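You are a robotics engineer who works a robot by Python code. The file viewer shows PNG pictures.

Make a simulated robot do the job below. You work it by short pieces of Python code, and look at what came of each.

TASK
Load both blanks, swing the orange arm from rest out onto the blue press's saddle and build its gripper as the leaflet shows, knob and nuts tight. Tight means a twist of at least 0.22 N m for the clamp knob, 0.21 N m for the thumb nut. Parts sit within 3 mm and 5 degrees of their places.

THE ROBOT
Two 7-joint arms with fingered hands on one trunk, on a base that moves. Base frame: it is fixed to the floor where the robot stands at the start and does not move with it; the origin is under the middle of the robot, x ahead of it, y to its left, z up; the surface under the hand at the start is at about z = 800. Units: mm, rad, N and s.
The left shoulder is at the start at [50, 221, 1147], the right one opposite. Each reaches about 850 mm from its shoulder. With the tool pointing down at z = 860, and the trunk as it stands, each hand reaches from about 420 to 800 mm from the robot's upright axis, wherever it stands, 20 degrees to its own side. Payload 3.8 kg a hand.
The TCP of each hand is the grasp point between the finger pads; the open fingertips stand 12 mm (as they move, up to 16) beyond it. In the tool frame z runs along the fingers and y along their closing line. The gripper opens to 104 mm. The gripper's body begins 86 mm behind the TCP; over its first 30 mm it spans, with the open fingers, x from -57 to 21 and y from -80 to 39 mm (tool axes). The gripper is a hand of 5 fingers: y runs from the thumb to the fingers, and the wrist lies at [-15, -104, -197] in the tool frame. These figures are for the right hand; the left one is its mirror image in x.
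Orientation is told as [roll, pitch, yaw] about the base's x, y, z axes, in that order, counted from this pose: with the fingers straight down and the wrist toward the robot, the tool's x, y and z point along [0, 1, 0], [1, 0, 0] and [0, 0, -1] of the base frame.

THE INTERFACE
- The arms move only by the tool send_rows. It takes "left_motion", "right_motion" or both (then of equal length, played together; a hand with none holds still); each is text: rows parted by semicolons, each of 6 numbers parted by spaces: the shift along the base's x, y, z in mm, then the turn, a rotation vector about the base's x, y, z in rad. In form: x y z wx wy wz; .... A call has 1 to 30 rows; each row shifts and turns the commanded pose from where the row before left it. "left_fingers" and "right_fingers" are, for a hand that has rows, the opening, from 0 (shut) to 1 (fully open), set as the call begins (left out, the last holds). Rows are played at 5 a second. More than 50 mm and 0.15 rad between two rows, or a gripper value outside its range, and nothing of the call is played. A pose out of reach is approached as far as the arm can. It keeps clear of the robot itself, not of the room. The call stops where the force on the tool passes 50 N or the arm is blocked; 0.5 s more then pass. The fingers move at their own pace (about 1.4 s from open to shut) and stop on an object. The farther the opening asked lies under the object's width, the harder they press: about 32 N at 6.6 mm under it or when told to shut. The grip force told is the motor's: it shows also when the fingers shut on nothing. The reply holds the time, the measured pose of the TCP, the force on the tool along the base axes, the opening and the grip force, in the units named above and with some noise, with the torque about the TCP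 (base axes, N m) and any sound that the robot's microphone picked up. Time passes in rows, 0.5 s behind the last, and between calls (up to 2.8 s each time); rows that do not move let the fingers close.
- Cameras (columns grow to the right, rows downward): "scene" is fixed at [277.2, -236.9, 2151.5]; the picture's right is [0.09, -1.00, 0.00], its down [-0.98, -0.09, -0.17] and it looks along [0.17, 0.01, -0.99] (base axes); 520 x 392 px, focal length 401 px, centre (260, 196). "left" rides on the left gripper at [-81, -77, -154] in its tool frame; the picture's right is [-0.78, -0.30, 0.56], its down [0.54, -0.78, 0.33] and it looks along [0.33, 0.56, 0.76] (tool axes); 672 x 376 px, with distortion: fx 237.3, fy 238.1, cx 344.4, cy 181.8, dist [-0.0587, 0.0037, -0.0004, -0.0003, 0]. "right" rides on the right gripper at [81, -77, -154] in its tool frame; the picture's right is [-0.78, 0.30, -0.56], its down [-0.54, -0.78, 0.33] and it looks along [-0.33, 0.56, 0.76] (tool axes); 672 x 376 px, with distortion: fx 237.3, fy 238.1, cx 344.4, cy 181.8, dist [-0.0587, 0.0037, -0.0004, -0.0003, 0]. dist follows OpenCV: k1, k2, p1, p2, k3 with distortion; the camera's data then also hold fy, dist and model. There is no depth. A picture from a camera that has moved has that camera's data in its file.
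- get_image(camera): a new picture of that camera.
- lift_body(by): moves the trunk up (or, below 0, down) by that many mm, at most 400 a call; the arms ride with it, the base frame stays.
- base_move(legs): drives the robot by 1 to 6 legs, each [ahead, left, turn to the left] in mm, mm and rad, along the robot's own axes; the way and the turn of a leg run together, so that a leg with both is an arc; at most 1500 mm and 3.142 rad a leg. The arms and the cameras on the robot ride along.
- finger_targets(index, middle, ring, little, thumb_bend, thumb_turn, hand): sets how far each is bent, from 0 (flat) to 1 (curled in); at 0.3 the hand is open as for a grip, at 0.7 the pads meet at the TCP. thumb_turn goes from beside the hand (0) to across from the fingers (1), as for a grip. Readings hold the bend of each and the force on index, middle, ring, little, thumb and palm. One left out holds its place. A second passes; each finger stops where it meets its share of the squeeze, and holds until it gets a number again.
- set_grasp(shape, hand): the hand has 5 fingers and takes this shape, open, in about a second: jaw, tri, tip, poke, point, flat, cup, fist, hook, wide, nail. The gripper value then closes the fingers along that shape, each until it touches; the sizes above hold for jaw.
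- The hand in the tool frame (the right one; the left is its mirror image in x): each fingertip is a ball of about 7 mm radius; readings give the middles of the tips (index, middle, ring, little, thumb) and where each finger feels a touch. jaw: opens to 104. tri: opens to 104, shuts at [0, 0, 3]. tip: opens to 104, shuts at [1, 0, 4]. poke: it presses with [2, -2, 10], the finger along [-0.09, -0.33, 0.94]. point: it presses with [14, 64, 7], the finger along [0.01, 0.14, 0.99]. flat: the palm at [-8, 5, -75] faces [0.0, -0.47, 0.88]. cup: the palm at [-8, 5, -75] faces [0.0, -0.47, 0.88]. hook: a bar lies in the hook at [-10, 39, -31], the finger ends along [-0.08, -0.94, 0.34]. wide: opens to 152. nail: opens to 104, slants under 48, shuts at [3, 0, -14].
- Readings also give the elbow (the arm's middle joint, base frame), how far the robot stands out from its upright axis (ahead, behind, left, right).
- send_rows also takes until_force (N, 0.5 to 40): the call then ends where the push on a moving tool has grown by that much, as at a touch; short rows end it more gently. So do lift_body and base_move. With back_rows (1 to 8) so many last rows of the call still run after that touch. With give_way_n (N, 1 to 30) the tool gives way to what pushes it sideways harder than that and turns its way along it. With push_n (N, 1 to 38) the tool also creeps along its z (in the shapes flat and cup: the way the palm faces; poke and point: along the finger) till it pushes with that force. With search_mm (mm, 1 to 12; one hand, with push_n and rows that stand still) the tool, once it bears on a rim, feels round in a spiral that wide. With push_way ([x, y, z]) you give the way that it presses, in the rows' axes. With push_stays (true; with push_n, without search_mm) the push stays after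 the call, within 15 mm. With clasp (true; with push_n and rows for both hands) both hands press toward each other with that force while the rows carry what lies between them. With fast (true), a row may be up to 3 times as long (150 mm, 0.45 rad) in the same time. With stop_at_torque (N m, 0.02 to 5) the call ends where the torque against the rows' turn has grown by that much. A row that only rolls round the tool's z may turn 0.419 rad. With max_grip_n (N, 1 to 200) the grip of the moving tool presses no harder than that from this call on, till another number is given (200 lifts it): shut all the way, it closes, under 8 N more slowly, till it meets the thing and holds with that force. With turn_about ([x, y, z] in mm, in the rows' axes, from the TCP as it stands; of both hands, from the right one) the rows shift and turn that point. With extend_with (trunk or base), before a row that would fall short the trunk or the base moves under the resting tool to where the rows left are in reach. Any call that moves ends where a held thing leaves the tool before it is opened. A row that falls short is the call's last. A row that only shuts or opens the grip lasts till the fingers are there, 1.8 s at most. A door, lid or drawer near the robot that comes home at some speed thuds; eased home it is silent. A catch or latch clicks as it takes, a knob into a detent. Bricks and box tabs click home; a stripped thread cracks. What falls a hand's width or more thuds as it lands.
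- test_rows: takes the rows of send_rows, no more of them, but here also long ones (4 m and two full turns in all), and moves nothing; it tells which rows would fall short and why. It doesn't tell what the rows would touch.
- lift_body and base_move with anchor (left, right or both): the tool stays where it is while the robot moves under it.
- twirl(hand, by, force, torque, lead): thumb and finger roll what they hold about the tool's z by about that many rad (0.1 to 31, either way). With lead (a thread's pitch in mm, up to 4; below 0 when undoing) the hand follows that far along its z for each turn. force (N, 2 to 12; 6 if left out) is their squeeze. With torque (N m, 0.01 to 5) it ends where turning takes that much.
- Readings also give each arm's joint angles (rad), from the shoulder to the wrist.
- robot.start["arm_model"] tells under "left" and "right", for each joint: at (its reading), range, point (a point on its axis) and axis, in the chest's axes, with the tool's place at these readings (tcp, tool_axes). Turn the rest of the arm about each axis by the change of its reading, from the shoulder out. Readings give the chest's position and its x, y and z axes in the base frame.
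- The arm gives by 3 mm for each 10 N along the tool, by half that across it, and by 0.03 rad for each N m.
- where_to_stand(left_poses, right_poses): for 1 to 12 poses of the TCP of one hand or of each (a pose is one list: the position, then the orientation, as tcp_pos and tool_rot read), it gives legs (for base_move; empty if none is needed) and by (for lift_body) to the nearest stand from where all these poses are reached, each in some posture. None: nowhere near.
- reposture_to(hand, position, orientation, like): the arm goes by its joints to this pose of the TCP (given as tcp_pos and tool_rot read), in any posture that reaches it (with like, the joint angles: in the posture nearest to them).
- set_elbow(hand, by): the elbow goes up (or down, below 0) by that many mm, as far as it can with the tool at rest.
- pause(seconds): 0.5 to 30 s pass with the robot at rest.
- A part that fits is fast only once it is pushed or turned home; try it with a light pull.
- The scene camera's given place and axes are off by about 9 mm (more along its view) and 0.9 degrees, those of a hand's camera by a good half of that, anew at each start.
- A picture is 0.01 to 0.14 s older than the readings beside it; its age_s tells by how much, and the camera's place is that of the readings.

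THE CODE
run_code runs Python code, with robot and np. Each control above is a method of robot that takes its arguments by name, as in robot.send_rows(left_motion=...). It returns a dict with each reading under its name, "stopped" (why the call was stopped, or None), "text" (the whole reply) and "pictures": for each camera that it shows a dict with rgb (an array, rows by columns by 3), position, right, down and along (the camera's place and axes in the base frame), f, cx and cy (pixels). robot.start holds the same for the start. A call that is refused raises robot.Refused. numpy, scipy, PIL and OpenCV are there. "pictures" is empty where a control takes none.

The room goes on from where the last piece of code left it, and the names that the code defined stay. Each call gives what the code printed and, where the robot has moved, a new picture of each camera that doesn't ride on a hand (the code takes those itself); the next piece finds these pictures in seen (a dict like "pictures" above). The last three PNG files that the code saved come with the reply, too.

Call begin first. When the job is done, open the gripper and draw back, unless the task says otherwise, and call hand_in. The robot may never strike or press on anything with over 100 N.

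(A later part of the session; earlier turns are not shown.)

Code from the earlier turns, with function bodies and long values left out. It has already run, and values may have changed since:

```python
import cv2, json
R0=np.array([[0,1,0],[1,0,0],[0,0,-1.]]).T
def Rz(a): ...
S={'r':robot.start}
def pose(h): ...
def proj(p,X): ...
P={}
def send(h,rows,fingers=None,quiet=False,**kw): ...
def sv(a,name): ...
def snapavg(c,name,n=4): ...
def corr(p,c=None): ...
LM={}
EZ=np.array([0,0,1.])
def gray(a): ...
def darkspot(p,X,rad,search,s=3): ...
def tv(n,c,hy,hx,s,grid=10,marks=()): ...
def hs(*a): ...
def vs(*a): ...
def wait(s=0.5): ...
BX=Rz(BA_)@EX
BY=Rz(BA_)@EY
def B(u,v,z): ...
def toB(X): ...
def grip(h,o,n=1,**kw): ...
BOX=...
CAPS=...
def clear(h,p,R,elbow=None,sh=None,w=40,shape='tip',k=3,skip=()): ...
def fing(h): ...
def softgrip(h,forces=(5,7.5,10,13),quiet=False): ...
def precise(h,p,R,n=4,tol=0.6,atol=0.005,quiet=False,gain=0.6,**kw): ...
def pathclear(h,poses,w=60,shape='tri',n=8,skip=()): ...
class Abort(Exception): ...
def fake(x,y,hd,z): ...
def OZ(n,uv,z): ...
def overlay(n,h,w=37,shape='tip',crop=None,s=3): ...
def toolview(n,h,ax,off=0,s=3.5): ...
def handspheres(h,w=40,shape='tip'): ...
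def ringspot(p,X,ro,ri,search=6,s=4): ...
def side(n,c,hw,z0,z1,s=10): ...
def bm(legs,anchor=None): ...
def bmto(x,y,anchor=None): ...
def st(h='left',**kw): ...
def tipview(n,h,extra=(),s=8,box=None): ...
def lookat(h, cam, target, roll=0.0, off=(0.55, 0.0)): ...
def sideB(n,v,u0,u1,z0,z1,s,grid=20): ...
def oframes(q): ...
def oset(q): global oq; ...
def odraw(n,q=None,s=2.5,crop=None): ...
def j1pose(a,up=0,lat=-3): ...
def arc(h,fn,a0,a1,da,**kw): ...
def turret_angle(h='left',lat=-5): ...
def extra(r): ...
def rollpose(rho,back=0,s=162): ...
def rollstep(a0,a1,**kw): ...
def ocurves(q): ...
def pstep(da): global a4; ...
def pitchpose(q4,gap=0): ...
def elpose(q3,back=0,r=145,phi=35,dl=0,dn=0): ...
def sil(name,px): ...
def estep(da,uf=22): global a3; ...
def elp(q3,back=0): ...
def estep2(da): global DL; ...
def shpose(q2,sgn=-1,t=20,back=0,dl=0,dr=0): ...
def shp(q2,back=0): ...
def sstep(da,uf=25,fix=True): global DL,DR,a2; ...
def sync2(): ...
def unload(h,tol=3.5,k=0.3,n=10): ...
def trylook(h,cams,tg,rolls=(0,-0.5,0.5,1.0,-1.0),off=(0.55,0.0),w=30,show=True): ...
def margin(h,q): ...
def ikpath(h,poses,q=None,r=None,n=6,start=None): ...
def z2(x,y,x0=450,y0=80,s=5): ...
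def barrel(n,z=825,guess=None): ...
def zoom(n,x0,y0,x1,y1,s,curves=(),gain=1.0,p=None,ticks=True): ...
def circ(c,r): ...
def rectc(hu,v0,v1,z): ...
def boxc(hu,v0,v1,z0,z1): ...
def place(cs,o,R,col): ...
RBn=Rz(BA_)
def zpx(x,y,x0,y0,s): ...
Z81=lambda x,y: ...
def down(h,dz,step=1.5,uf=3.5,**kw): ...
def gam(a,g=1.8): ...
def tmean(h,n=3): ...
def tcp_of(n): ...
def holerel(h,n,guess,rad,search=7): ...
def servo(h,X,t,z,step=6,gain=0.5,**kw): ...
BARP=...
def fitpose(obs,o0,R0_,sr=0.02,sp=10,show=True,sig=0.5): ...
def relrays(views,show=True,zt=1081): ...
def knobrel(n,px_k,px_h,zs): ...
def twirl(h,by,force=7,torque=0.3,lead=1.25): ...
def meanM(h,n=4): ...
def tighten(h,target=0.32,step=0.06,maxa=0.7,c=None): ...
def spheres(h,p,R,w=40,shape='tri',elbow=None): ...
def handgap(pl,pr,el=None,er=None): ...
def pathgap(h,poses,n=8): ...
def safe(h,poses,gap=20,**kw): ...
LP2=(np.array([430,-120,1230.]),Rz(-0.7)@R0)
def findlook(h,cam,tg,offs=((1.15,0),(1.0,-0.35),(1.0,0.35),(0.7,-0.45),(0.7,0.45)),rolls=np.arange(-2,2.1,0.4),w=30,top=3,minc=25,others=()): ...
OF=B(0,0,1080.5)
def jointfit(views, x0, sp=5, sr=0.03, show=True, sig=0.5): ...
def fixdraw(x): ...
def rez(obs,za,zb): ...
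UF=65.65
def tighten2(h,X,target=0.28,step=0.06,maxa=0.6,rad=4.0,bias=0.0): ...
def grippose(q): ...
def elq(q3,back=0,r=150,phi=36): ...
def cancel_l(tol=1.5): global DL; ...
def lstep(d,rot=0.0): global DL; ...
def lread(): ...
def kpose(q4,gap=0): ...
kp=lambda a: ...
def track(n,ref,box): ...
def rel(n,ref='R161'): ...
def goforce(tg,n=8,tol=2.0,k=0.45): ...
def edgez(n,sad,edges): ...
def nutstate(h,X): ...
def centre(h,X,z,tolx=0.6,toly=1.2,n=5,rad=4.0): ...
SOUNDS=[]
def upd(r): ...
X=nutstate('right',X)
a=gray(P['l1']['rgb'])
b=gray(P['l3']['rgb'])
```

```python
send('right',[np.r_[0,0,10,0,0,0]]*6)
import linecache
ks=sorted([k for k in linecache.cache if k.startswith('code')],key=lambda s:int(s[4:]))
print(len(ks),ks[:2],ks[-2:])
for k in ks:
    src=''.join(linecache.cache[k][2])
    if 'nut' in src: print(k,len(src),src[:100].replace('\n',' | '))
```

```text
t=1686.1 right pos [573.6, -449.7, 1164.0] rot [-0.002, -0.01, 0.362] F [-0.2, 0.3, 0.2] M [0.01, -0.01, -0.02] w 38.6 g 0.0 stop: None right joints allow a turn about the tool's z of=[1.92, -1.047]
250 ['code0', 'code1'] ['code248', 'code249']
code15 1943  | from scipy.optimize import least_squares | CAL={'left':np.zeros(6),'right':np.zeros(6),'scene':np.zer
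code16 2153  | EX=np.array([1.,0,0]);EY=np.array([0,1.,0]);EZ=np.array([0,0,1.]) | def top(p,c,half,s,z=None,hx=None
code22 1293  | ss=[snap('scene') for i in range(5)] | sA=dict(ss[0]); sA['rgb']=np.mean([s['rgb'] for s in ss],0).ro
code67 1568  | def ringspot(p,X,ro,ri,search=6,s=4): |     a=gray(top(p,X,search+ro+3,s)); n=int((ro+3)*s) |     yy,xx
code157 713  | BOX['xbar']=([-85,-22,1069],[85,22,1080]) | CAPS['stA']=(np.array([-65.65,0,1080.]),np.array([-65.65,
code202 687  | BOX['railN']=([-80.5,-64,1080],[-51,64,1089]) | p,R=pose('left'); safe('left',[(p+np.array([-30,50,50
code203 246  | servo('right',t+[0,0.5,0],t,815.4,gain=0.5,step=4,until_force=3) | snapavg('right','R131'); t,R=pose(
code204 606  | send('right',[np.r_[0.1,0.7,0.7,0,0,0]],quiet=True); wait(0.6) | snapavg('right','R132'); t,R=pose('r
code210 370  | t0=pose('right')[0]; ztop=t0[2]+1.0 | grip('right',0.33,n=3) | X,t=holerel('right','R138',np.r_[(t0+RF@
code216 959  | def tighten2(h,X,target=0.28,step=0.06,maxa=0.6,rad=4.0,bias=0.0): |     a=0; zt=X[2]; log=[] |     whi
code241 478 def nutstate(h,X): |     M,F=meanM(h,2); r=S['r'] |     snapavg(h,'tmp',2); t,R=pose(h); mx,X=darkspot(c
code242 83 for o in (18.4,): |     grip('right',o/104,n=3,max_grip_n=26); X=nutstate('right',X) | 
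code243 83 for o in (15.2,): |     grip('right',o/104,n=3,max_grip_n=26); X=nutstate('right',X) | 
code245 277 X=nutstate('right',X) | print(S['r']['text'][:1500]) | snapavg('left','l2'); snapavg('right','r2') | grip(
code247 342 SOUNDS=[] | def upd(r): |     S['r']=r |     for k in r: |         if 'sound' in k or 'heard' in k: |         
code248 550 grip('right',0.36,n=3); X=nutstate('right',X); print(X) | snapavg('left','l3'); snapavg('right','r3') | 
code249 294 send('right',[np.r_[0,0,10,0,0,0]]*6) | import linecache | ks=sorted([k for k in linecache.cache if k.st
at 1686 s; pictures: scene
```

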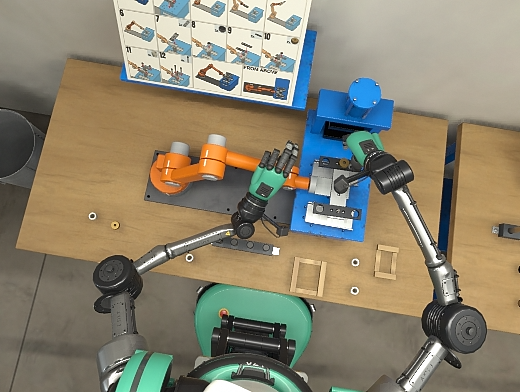

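```python
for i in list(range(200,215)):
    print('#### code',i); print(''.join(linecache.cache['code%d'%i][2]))
print(BOX); print(CAPS); print(LM); print(BARP)
```

```text
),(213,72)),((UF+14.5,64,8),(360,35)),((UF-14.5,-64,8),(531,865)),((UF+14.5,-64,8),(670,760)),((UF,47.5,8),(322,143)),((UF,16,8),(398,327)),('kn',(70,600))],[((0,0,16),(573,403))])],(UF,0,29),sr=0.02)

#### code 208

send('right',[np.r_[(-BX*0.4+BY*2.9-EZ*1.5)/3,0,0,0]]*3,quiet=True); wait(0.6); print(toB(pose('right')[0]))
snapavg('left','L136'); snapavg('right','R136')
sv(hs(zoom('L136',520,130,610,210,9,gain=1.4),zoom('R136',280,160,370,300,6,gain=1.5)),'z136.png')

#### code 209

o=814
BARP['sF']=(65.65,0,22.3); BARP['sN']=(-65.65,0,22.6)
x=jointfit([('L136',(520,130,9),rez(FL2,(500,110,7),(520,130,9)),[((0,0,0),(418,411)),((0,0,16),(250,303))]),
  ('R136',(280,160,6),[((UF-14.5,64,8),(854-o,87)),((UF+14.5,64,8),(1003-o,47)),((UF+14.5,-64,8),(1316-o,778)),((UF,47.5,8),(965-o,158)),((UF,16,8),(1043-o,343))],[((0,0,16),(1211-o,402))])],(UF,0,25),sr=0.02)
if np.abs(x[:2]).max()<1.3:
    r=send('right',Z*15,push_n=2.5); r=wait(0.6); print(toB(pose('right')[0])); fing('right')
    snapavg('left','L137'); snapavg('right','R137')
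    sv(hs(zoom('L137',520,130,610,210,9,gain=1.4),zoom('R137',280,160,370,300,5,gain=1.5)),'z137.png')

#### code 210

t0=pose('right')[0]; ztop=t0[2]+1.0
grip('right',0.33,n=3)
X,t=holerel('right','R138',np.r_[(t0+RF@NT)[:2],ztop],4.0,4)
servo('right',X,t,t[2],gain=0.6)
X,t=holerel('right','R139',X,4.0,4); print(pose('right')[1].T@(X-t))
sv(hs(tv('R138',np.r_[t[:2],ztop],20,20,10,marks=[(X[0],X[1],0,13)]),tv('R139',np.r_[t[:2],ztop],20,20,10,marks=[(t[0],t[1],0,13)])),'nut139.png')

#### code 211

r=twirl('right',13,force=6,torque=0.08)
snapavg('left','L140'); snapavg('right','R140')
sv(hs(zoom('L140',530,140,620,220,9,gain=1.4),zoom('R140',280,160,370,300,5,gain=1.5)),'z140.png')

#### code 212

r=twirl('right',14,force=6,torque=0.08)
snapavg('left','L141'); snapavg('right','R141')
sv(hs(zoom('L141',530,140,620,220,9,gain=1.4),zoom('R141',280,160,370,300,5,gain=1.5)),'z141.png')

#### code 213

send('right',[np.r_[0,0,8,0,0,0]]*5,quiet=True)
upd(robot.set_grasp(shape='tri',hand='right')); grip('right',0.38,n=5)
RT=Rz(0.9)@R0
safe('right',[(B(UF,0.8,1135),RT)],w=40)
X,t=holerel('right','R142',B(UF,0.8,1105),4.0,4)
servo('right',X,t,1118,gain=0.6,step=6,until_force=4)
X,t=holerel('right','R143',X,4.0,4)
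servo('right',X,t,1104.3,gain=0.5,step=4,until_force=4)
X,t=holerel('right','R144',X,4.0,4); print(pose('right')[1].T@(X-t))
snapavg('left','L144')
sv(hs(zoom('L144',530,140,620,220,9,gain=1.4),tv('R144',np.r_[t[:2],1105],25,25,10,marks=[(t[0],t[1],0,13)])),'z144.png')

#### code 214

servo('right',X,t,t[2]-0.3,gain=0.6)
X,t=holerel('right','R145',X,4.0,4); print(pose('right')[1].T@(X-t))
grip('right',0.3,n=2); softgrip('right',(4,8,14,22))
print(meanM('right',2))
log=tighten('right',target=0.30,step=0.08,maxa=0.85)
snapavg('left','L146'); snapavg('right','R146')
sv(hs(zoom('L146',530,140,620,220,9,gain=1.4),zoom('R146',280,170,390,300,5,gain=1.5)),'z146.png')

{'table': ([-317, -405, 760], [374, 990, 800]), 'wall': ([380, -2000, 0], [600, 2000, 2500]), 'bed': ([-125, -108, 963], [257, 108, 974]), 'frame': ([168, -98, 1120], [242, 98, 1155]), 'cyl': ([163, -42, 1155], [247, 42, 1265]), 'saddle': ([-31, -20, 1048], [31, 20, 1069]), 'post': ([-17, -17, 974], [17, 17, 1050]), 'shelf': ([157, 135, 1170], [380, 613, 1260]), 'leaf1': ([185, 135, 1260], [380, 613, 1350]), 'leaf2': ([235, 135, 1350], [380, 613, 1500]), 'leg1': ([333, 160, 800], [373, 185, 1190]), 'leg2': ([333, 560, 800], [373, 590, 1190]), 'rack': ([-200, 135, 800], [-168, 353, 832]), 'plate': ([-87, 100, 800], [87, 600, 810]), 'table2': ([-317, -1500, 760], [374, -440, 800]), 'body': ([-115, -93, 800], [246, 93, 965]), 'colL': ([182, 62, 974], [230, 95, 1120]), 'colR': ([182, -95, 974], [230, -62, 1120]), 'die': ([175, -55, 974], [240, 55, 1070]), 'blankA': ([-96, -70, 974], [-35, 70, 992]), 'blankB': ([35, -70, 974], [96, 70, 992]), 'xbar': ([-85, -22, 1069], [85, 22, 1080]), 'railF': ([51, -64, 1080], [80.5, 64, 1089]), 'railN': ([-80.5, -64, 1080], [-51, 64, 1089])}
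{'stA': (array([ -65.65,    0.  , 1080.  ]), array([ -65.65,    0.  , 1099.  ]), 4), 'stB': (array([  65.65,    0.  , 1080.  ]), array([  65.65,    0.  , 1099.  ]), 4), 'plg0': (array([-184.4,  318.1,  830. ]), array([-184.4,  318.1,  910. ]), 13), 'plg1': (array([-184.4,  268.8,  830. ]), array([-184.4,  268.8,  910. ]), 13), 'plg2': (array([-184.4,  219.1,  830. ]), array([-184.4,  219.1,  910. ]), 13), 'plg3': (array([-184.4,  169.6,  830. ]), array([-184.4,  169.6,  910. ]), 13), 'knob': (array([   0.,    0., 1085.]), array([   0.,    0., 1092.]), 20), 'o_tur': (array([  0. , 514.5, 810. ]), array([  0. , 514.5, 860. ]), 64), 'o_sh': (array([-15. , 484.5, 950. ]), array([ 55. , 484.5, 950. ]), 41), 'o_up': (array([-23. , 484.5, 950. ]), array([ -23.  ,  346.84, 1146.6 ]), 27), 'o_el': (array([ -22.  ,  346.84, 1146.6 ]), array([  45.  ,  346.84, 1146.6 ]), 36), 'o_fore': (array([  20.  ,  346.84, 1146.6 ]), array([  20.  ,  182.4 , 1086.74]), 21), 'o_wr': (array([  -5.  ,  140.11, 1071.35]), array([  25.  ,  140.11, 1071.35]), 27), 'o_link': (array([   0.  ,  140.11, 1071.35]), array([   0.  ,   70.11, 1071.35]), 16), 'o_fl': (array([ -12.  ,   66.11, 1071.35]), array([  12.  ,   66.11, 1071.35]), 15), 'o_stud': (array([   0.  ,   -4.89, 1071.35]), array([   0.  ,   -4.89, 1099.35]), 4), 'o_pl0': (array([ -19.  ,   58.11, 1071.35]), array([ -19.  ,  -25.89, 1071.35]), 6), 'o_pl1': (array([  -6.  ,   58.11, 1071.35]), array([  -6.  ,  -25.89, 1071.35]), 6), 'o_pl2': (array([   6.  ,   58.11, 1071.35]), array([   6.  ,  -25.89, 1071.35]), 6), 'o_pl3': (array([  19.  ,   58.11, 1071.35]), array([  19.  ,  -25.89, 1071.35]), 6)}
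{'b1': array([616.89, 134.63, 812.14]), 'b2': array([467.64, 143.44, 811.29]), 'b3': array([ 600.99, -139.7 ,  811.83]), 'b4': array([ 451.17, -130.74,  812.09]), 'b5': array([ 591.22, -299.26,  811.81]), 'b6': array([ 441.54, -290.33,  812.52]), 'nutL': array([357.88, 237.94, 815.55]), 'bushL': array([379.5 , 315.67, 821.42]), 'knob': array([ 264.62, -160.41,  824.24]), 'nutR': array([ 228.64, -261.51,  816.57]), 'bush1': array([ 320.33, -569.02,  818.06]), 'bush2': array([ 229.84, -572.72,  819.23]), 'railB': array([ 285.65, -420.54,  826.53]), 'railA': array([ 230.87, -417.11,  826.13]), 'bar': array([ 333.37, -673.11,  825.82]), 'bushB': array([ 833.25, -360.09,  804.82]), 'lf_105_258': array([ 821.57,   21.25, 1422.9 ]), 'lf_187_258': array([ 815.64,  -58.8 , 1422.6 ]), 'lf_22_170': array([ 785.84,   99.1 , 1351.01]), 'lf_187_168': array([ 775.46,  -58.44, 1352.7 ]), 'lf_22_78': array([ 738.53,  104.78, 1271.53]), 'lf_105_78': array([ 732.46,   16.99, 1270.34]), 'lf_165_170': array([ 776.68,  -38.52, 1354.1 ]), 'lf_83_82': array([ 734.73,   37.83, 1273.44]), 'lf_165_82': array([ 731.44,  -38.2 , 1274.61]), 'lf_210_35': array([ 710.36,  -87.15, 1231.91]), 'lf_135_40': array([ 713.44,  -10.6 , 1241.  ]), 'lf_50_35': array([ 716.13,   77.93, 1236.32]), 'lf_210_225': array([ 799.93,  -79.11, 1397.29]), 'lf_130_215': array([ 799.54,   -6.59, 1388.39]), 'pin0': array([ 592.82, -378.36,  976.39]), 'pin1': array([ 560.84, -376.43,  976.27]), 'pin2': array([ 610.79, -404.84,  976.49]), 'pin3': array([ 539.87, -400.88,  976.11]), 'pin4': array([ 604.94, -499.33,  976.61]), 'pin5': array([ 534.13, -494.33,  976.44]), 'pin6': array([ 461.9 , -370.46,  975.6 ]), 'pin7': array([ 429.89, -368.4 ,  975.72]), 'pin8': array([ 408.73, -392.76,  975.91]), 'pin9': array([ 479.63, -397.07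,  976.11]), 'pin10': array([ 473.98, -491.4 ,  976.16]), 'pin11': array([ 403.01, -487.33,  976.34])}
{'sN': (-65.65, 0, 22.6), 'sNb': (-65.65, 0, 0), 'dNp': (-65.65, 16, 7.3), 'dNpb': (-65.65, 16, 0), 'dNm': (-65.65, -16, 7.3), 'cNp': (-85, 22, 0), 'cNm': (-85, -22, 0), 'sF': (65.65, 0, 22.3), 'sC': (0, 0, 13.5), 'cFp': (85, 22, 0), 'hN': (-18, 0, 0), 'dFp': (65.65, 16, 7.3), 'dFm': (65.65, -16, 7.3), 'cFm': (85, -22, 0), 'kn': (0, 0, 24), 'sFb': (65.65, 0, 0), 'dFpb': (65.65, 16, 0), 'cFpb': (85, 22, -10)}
at 1686 s; pictures: none, as the robot has not moved
```

```python
CAPS['nutF']=(np.array([65.65,0,1092.]),np.array([65.65,0,1094.]),14)
N=LM['nutL']
for yaw in np.arange(-1.6,0.9,0.3):
    R=Rz(yaw)@R0
    out=[]
    for h,p in (('left',np.r_[N[:2],815.3]),('left',B(-UF,0,1104)),('right',B(-UF,0,1104))):
        q,pts,mm=ikpath(h,[(p+EZ*60,R),(p,R)],n=6)
        if q is None: out.append(None); continue
        out.append((round(margin(h,q),2),round(np.linalg.norm(pts[1]-(p+R@np.array([15,-104,-197])))),clear(h,p,R,pts[3],pts[1],w=38,shape='tip',k=2,skip=('railN','stA','xbar','table') )))
    print(round(yaw,1),out)
print(pose('left'),pose('right'))
```

```text
-1.6 [None, (np.float64(0.04), 565, [(29, 'knob', 'knuckle'), (38, 'o_stud', 'knuckle')]), (np.float64(0.11), 515, [(48, 'o_pl0', 'finger'), (49, 'knob', 'finger')])]
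-1.3 [None, (np.float64(0.47), 538, [(23, 'knob', 'knuckle'), (32, 'o_stud', 'knuckle')]), (np.float64(0.13), 485, [(39, 'knob', 'finger'), (41, 'o_pl0', 'finger')])]
-1.0 [None, (np.float64(0.53), 519, [(20, 'knob', 'knuckle'), (30, 'o_stud', 'knuckle')]), (np.float64(0.11), 454, [(29, 'knob', 'finger'), (35, 'o_pl0', 'finger')])]
-0.7 [None, (np.float64(0.48), 509, [(20, 'knob', 'finger'), (31, 'o_pl0', 'finger')]), (np.float64(0.25), 424, [(20, 'knob', 'finger'), (31, 'o_pl0', 'finger')])]
-0.4 [(np.float64(1.01), 531, [(102, 'plate', 'finger'), (137, 'o_tur', 'finger')]), (np.float64(0.36), 511, [(12, 'knob', 'finger'), (24, 'o_stud', 'finger')]), (np.float64(0.46), 398, [(12, 'knob', 'finger'), (24, 'o_stud', 'finger')])]
-0.1 [None, (np.float64(0.2), 523, [(9, 'knob', 'finger'), (21, 'o_stud', 'finger')]), (np.float64(0.47), 381, [(9, 'knob', 'finger'), (21, 'o_stud', 'finger')])]
0.2 [(np.float64(0.97), 488, [(116, 'plate', 'finger'), (152, 'o_tur', 'finger')]), (np.float64(0.06), 545, [(11, 'knob', 'finger'), (25, 'o_stud', 'finger')]), (np.float64(0.49), 375, [(11, 'knob', 'finger'), (25, 'o_stud', 'finger')])]
0.5 [(np.float64(0.91), 475, [(127, 'plate', 'finger'), (152, 'o_sh', 'cam')]), (np.float64(0.04), 573, [(17, 'knob', 'finger'), (30, 'o_pl0', 'finger')]), (np.float64(0.55), 381, [(17, 'knob', 'finger'), (30, 'o_pl0', 'finger')])]
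0.8 [(np.float64(0.89), 471, [(119, 'o_sh', 'cam'), (126, 'o_up', 'cam')]), None, (np.float64(0.66), 397, [(20, 'knob', 'knuckle'), (30, 'o_stud', 'knuckle')])]
(array([ 565.6, -291.5, 1189.8]), array([[ 0.31,  0.12,  0.94],
       [ 0.92, -0.27, -0.27],
       [ 0.22,  0.96, -0.19]])) (array([ 573.6, -449.7, 1164. ]), array([[-0.35,  0.94,  0.01],
       [ 0.94,  0.35,  0.  ],
       [-0.  ,  0.01, -1.  ]]))
at 1686 s; pictures: none, as the robot has not moved
```

```python
RPK=(B(-60,-190,1200),Rz(0.4)@R0)
safe('right',[(B(65,-20,1190),Rz(0.4)@R0),RPK],w=40,shape='tip')
p,R=pose('left'); safe('left',[(p+np.array([-40,40,40]),R),LP2],w=30)
upd(robot.set_grasp(shape='tip',hand='left')); grip('left',0.38,n=5)
N=LM['nutL'].copy(); RN=Rz(0.1)@R0
path=[(np.array([400,60,1220.]),Rz(-0.3)@R0),(np.r_[N[0]+10,N[1],1150],RN),(np.r_[N[:2],865],RN)]
print(ikpath('left',path)[2],pathclear('left',path,w=40,shape='tip'))
safe('left',path,w=40,shape='tip')
X,t=holerel('left','L200',np.r_[N[:2],816.3],4.2,6)
sv(hs(tv('L200',np.r_[t[:2],816.3],25,25,10,marks=[(t[0],t[1],0,13.5)]),corr('L200')['rgb']),'a.png')
```

```text
hand gap (114, 'finger', 'finger')
right [ 568.2 -472.9 1190.8] elbow [188.5, -664.9, 1313.3] [(45, 'cyl', 'knuckle'), (77, 'frame', 'finger')]
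right [ 434.9 -637.1 1198.1] elbow [35.5, -761.6, 1315.5] [(156, 'railN', 'finger'), (173, 'railF', 'finger')]
hand gap (303, 'finger', 'finger')
left [ 525.  -251.6 1228.6] elbow [181.8, 135.7, 1177.4] [(75, 'o_fore', 'thumb'), (85, 'o_el', 'wrist')]
left [ 430.3 -120.2 1231.2] elbow [155.3, 204.0, 1341.4] [(64, 'o_el', 'finger'), (73, 'o_up', 'finger')]
0.41040361274143855 [(61, 'o_el', 'finger'), (142, 'o_el', 'finger'), (80, 'table', 'finger')]
hand gap (430, 'cam', 'cam')
left [ 400.    59.6 1219.3] elbow [23.4, 251.8, 1332.0] [(141, 'o_el', 'finger'), (149, 'o_up', 'finger')]
left [ 366.7  238.4 1150.3] elbow [-68.1, 250.4, 1324.3] [(267, 'o_sh', 'finger'), (273, 'o_up', 'finger')]
left [359.5 237.7 862.8] elbow [22.5, 255.7, 1294.1] [(78, 'table', 'finger'), (129, 'plate', 'finger')]
L200 score 0.98 hole [357.41 237.04 816.3 ] minus TCP [ -2.09  -0.66 -46.5 ]
at 1704 s; pictures: scene, a.png
```

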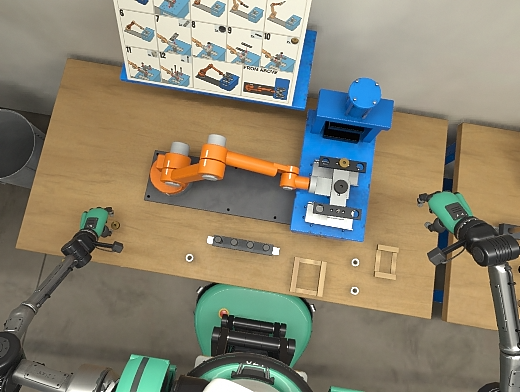

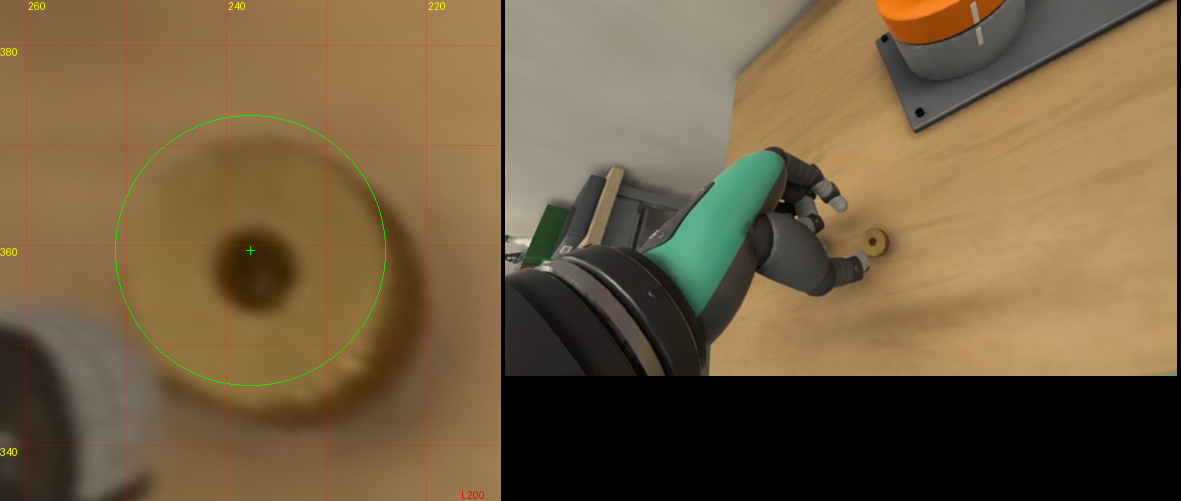

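```python
servo('left',X,t,838,gain=0.6,step=8)
X,t=holerel('left','L201',X,4.2,5)
servo('left',X,t,816.0,gain=0.5,step=4,until_force=3)
X,t=holerel('left','L202',X,4.2,5); print(pose('left')[1].T@(X-t),t)
sv(hs(gam(tv('L202',np.r_[t[:2],816],25,25,10,marks=[(t[0],t[1],0,13)]),1.4),tipview('L202','left',s=5,box=50),zoom('L200',420,0,530,80,5)),'a.png')
```

```text
L201 score 0.97 hole [356.55 238.33 816.3 ] minus TCP [ -0.95   2.73 -22.6 ]
L202 score 0.96 hole [357.04 237.11 816.3 ] minus TCP [-0.96  0.21 -0.7 ]
[ 0.31 -0.94  0.7 ] [358.  236.9 817. ]
at 1708 s; pictures: scene, a.png
```

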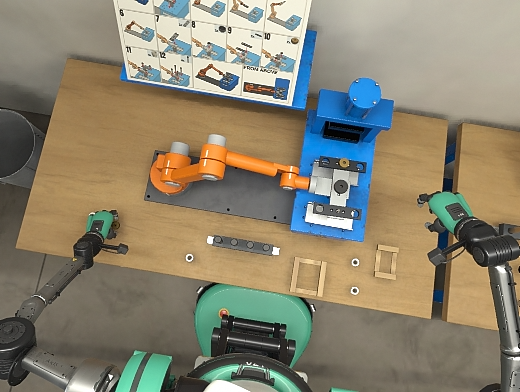

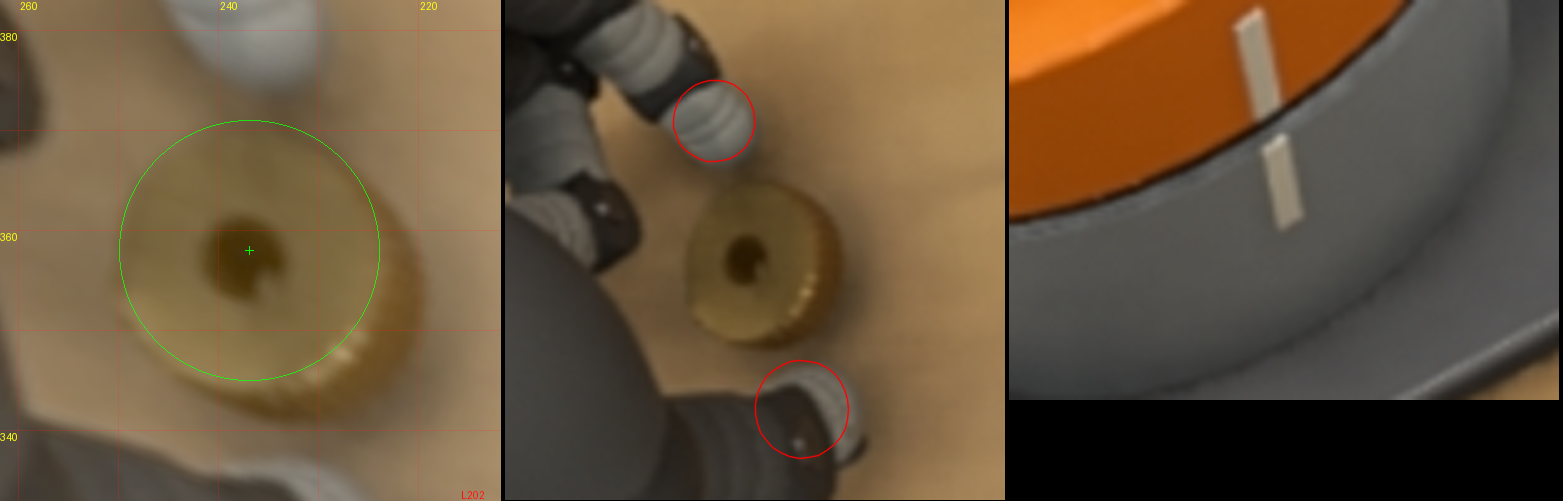

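```python
send('left',[np.r_[-0.2,0,-1.0,0,0,0]],quiet=True); wait(0.6)
X,t=holerel('left','L203',X,4.2,5); o=pose('left')[1].T@(X-t); print(o,t)
if abs(o[0])<1.3 and 814<t[2]<816.6:
    grip('left',0.3,n=2); softgrip('left',(3,5,7))
    X,t=holerel('left','L204',X,4.2,5); R=pose('left')[1]; dzn=816.3-t[2]; print(R.T@(X-t))
    b=gam(tv('L204',np.r_[t[:2],816.3],20,20,10,marks=[(t[0],t[1],0,13)]),1.4)
    send('left',[np.r_[0,0,5,0,0,0]]*5,quiet=True); wait(0.6); fing('left')
    t,R=pose('left'); X,t=holerel('left','L205',t+EZ*dzn,4.2,5); NT=R.T@(X-t); print(NT)
    sv(hs(b,gam(tv('L205',np.r_[t[:2],t[2]+dzn],20,20,10,marks=[(t[0],t[1],0,13)]),1.4)),'a.png')
```

```text
L203 score 0.94 hole [357.28 237.63 816.3 ] minus TCP [-0.02  1.23  0.6 ]
[ 1.22  0.1  -0.6 ] [357.3 236.4 815.7]
left w 24.1 g 7.4 ff [6.5, 0.1, 0.1, 0.0, 6.7, 0.0] tips [[-1.6, 17.1, 4.2], [0.1, -17.7, 3.4]] F [-0.02, -0.35, 0.57] M [-0.02, 0.01, -0.02] left_touch=[[1.0, 13.7, 4.1], None, None, None, [0.7, -13.1, 3.5]]
L204 score 0.94 hole [357.28 238.91 816.3 ] minus TCP [0.08 2.51 0.5 ]
[ 2.49  0.34 -0.49]
left w 24.1 g 6.6 ff [6.5, 0.0, 0.0, 0.0, 6.3, 0.0] tips [[-1.6, 17.1, 4.2], [0.1, -17.7, 3.4]] F [0.03, 0.43, -0.33] M [-0.01, 0.01, 0.0] left_touch=[[-0.1, 13.9, 3.8], None, None, None, [0.4, -13.2, 2.8]]
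L205 score 0.93 hole [356.93 238.59 841.  ] minus TCP [-0.67  0.49  0.5 ]
[ 0.56 -0.62 -0.5 ]
at 1715 s; pictures: scene, a.png
```

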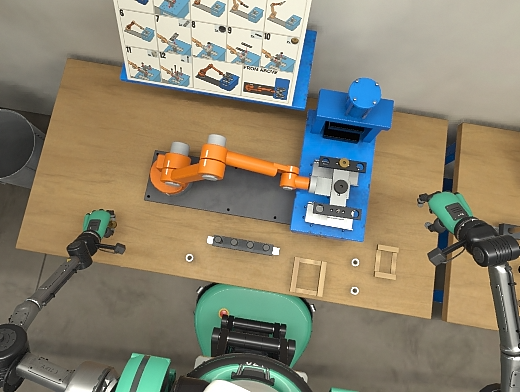

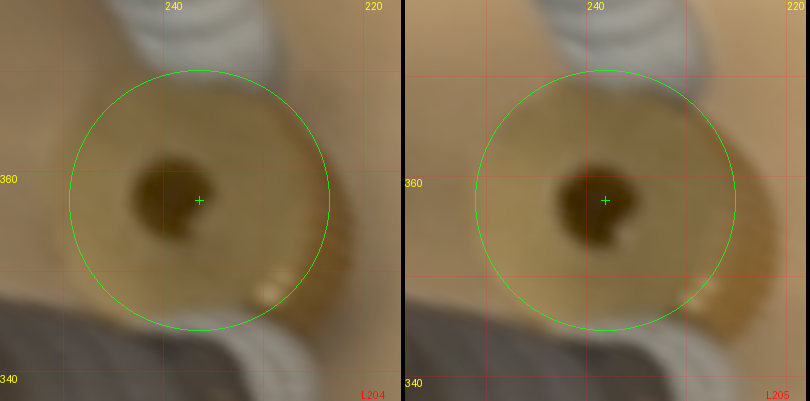

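```python
RF=Rz(-1.1)@R0
t,R=pose('left')
path=[(np.r_[t[:2],1100],RN),(np.array([350,50,1180.]),Rz(-0.3)@R0),(B(-170,200,1180),Rz(-0.8)@R0),(B(-UF,0,1165),RF)]
print(ikpath('left',path)[2],pathclear('left',path,w=28,shape='tip'))
safe('left',path,w=28,shape='tip')
others=[(B(-UF,0,1104),Rz(y)@R0) for y in(-0.7,-1.1,-1.4)]+[(B(-UF,0,1165),RF)]
tg=B(-UF,0,1103)
cands={}
for az,dist,dz in ((-2.3,130,25),(-2.0,130,25),(-2.6,130,25),(-2.3,160,30)):
    print(az,dist,dz); cands[(az,dist)]=findlook('right',tg+np.array([dist*np.cos(az),dist*np.sin(az),dz]),tg,others=others,top=2)
```

```text
0.13776305559628943 [(56, 'table', 'finger'), (148, 'o_el', 'finger'), (88, 'o_el', 'knuckle'), (65, 'stA', 'finger')]
hand gap (111, 'finger', 'finger')
left [ 357.9  238.7 1098.1] elbow [-75.5, 251.6, 1329.6] [(242, 'o_sh', 'finger'), (252, 'o_up', 'finger')]
left [ 350.4   48.6 1183.4] elbow [-28.1, 255.5, 1328.4] [(148, 'o_el', 'finger'), (154, 'o_up', 'finger')]
left [ 348.4 -238.6 1177.7] elbow [204.6, 164.4, 1326.0] [(132, 'o_el', 'knuckle'), (141, 'o_up', 'knuckle')]
left [ 441.3 -444.9 1166. ] elbow [279.7, -47.3, 1314.3] [(70, 'stA', 'finger'), (72, 'knob', 'finger')]
-2.3 130 25
   ((1.0, -0.35), 1.2, (53, 'railF', 'thumb'), (64, 'finger', 'finger'), 0.83) [  43.57 -100.18 1115.54] [-0.17 -0.98  0.54] [(53, 'railF', 'thumb')]
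   ((1.15, 0), 1.2, (58, 'railF', 'thumb'), (51, 'finger', 'finger'), 0.9) [  39.58  -81.67 1163.34] [-0.36 -1.24  0.82] [(58, 'railF', 'thumb')]
-2.0 130 25
   ((1.15, 0), -2.0, (35, 'body', 'finger'), (66, 'finger', 'cam'), 0.55) [-176.75   12.39 1008.72] [ 1.    1.26 -0.56] [(12, 'railN', 'finger')]
   ((1.0, -0.35), -2.0, (35, 'bed', 'palm'), (66, 'finger', 'cam'), 0.5) [-188.81   16.6  1021.28] [1.5  1.17 0.09] [(10, 'railN', 'finger')]
-2.6 130 25
   ((1.0, -0.35), 0.4, (55, 'railN', 'thumb'), (76, 'finger', 'thumb'), 0.59) [  -1.83 -129.04 1065.59] [ 0.3  -0.81 -0.2 ] [(55, 'railN', 'thumb')]
   ((1.0, -0.35), 0.8, (61, 'railN', 'thumb'), (68, 'finger', 'thumb'), 0.57) [   7.59 -129.44 1104.77] [-0.05 -0.96  0.13] [(61, 'railN', 'thumb')]
-2.3 160 30
   ((1.15, 0), 0.4, (61, 'railF', 'finger'), (93, 'finger', 'thumb'), 0.83) [  16.19 -124.2  1074.59] [ 0.75 -0.82 -0.31] [(61, 'railF', 'finger')]
   ((1.15, 0), 0.8, (70, 'railN', 'thumb'), (85, 'finger', 'thumb'), 0.86) [  24.85 -120.25 1119.74] [ 0.46 -1.08 -0.01] [(70, 'railN', 'thumb')]
at 1726 s; pictures: scene
```

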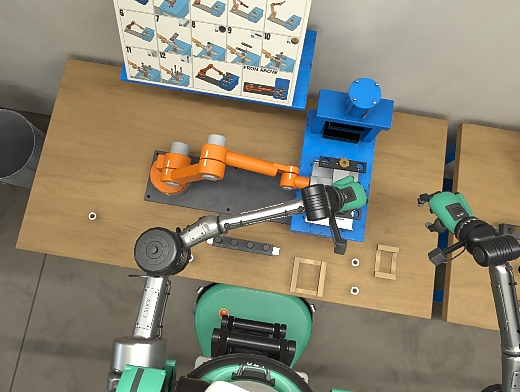

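```python
pRN=cands[(-2.3,130)][0]
safe('right',[(pRN[0]+np.array([-20,-50,30]),pRN[1]),pRN],w=38,shape='tip')
precise('left',B(-UF,0,1124)-RF@NT,RF,step=10,until_force=4)
snapavg('left','L206'); snapavg('right','R206'); t,R=pose('left'); fing('left')
for n in('L206','R206'): print(n,proj(corr(n),B(-UF,0,1103)))
sv(vs(corr('L206')['rgb'],corr('R206')['rgb']),'a.png')
```

```text
hand gap (63, 'finger', 'finger')
right [ 524.7 -601.8 1145.5] elbow [-4.6, -723.2, 1166.1] [(112, 'railF', 'thumb'), (112, 'railN', 'thumb')]
right [ 542.7 -550.7 1114.1] elbow [17.1, -701.4, 1132.1] [(54, 'railF', 'thumb'), (60, 'railN', 'thumb')]
left at [ 440.6 -445.8 1123.1] bench [ -66.16   -0.98 1123.1 ] err [0.35 0.14 0.4 ] [2.24 0.01 1.  ] F [0.29, 0.46, -0.76]
left w 22.3 g 6.8 ff [5.3, 0.0, 0.0, 0.0, 5.2, 0.0] tips [[0.1, 18.4, 3.7], [0.0, -17.9, 2.9]] F [0.29, 0.46, -0.76] M [-0.01, -0.03, 0.02] left_touch=[[0.4, 14.4, 4.1], None, None, None, [1.2, -12.0, 3.5]]
L206 [353.53 235.56]
R206 [141.31 112.76]
at 1735 s; pictures: scene, a.png
```

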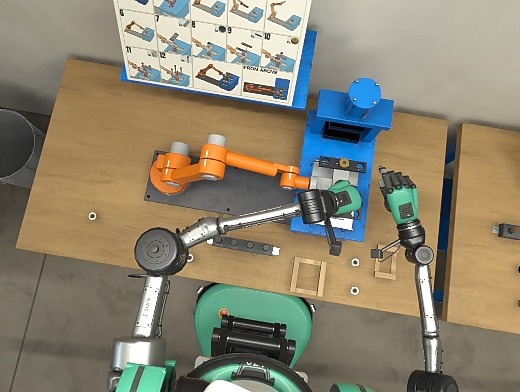

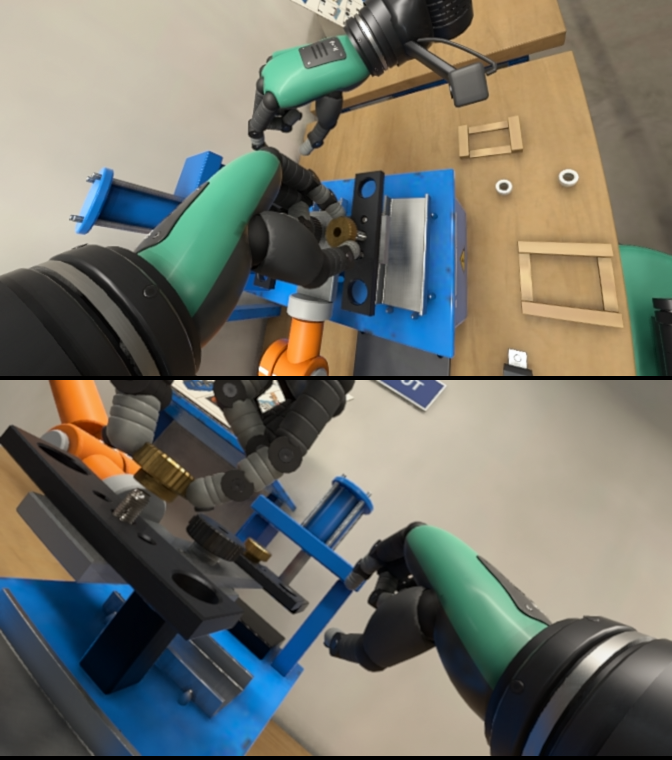

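```python
def M_nut(): return [circ((0,0,16),13),circ((0,0,6),13),circ((0,0,16),4),circ((0,0,0),7.5)]
def M_stud(): return [circ((0,0,22.5),4),circ((0,0,8),4)]
def M_railtop(): return [np.array([[-14.5,-64,8],[14.5,-64,8],[14.5,64,8],[-14.5,64,8],[-14.5,-64,8]]),circ((0,47.5,8),10.7),circ((0,-47.5,8),10.7),circ((0,16,8),3.5),circ((0,-16,8),3.5)]
t,R=pose('left'); nb=t+R@NT-EZ*16
cur=place(M_nut(),nb,RBn,(0,255,0))+place(M_stud()+M_railtop(),OF+RBn@np.array([-UF,0,0]),RBn,(255,0,0))
print(toB(nb)-[0,0,1080.5])
sv(hs(zoom('L206',310,160,400,325,6,gain=1.5),zoom('L206',310,160,400,325,6,cur,gain=1.5)),'a.png')
sv(hs(zoom('R206',90,45,210,175,7,gain=1.5),zoom('R206',90,45,210,175,7,cur,gain=1.5)),'b.png')
```

```text
[-65.99  -0.16  27.1 ]
at 1735 s; pictures: a.png, b.png
```

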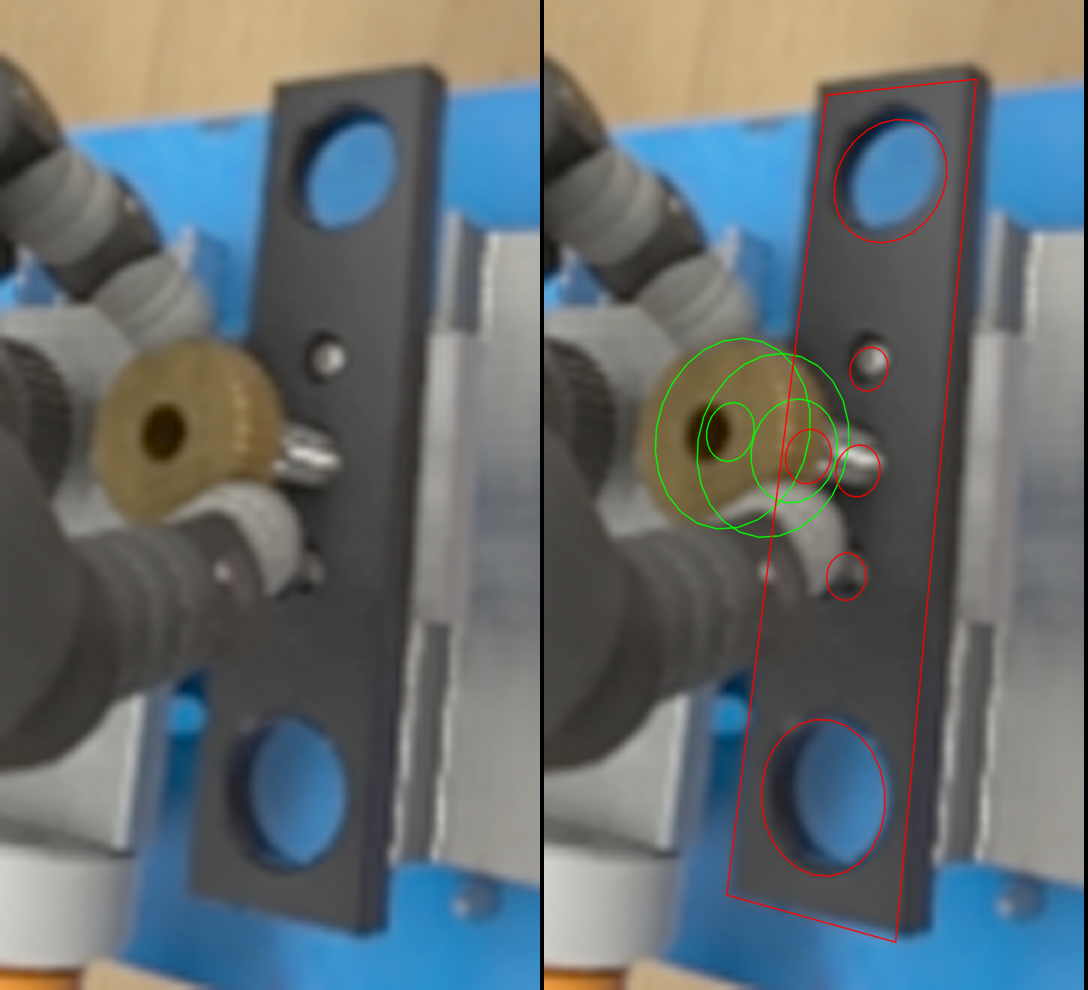

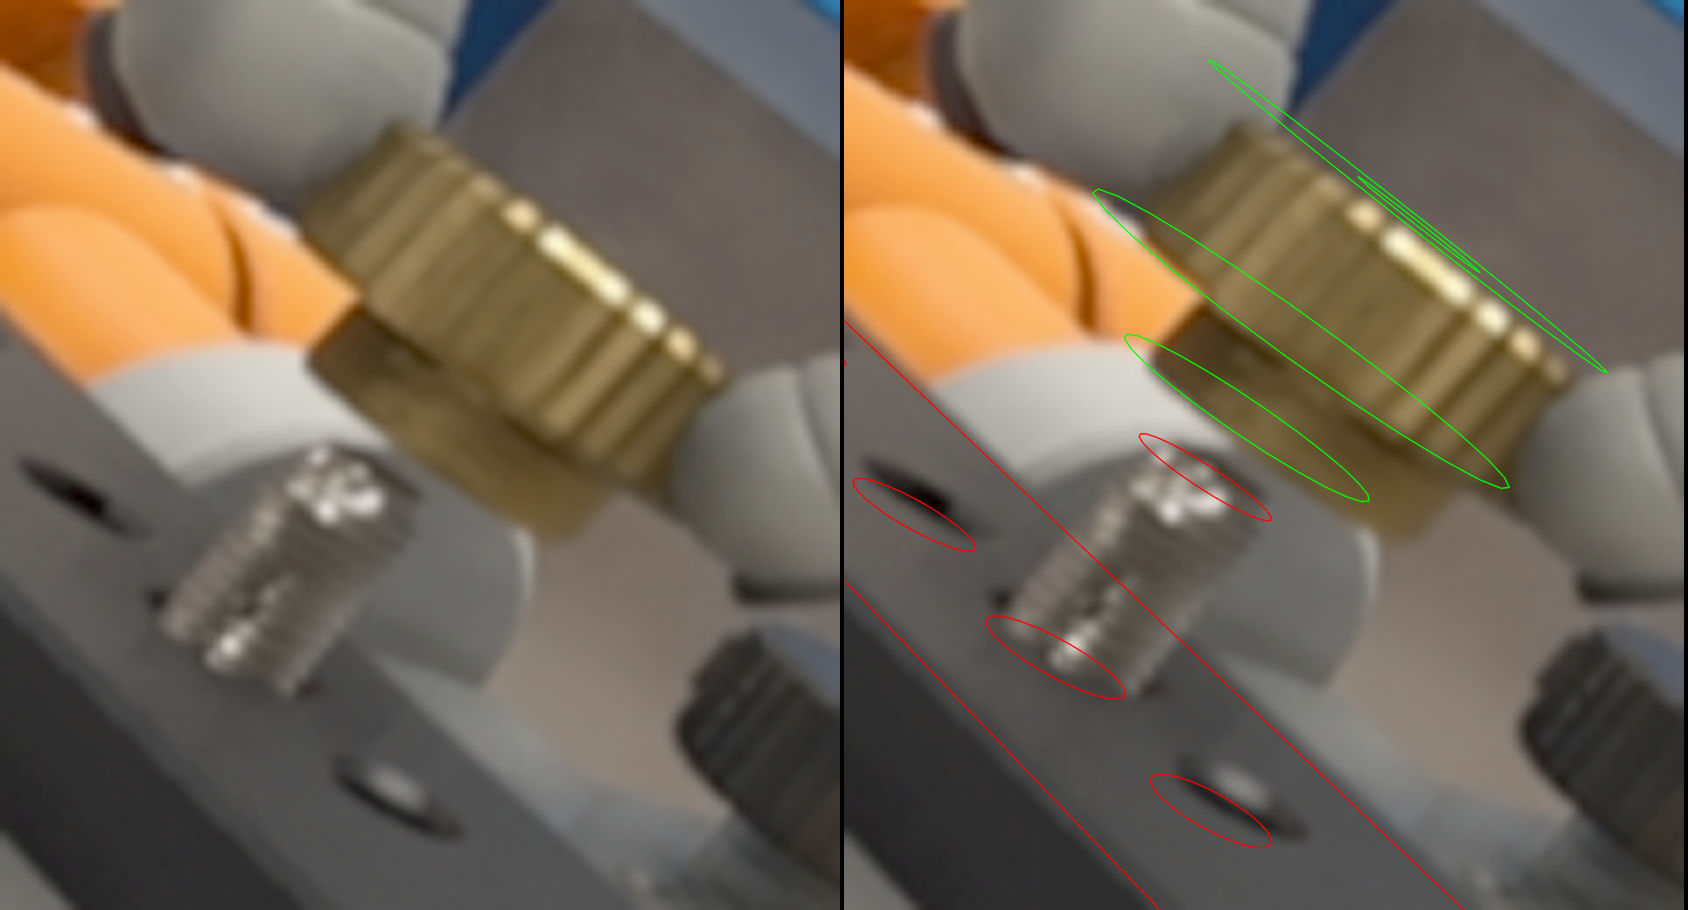

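```python
FLn=[((-UF+14.5,-64,8),(275,87)),((-UF-14.5,-64,8),(424,66)),((-UF+14.5,64,8),(190,888)),((-UF-14.5,64,8),(360,935)),((-UF,-16,8),(324,358)),((-UF,-47.5,8),(338,165)),((-UF,47.5,8),(283,793))]
FRn=[('sN',(367,480)),((-UF,0,8),(235,645)),((-UF,16,8),(80,497)),((-UF,-16,8),(398,800))]
x=jointfit([('L206',(310,160,6),FLn,[((0,0,16),(163,433))]),('R206',(90,45,7),FRn,[((0,0,0),(434,451)),((0,0,16),(565,250))])],(-UF,0,26),sr=0.03)
```

```text
part at [-62.06   1.44  25.01] offset [ 3.59  1.44 -0.99] +- [0.5  0.52 0.27] rot mrad [-44.6  -47.48   0.  ] +- [23.78 22.28 30.  ] 
 cam shifts [array([ 0.61,  1.66, -2.33]), array([-2.25, -0.29, -0.36])] res [ 0.2 -0.6  0.4 -0.3 -0.7  0.3 -0.6 -0.2 -0.3 -0.1  0.3  0.5 -0.5 -0.7  1.3  1.1  1.2 -1.6 -0.8  0.5  0.8  1.6 -1.8 -0.3 -0.4 -0.2  1.2  0.2]
at 1735 s; pictures: none, as the robot has not moved
```

```python
x=jointfit([('L206',(310,160,6),FLn,[((0,0,16),(163,433))]),('R206',(90,45,7),FRn,[((0,0,0),(434,451)),((0,0,16),(586,266))])],(-UF,0,26),sr=0.03)
d=-(BX*x[0]+BY*x[1])*0.6
send('left',[np.r_[d/2,0,0,0]]*2,quiet=True); wait(0.6); print(toB(pose('left')[0]))
snapavg('left','L207'); snapavg('right','R207')
sv(hs(zoom('L207',310,160,400,325,6,gain=1.5),zoom('R207',90,45,210,175,7,gain=1.5)),'a.png')
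```

```text
part at [-61.77   1.62  24.84] offset [ 3.88  1.62 -1.16] +- [0.5  0.52 0.27] rot mrad [-1.53 -4.64 -0.  ] +- [23.7  22.41 30.  ] 
 cam shifts [array([ 0.8 ,  1.28, -1.91]), array([-2.06, -0.  , -0.51])] res [ 0.3 -0.5  0.4 -0.1 -0.5  0.3 -0.5 -0.1 -0.3  0.   0.4  0.6 -0.4 -0.7  0.7  0.6  1.4 -1.6 -0.8  0.4  0.8  1.4 -1.8 -0.2 -0.1  0.2  0.6 -0.1]
[ -69.34   -3.07 1123.9 ]
at 1736 s; pictures: scene, a.png
```

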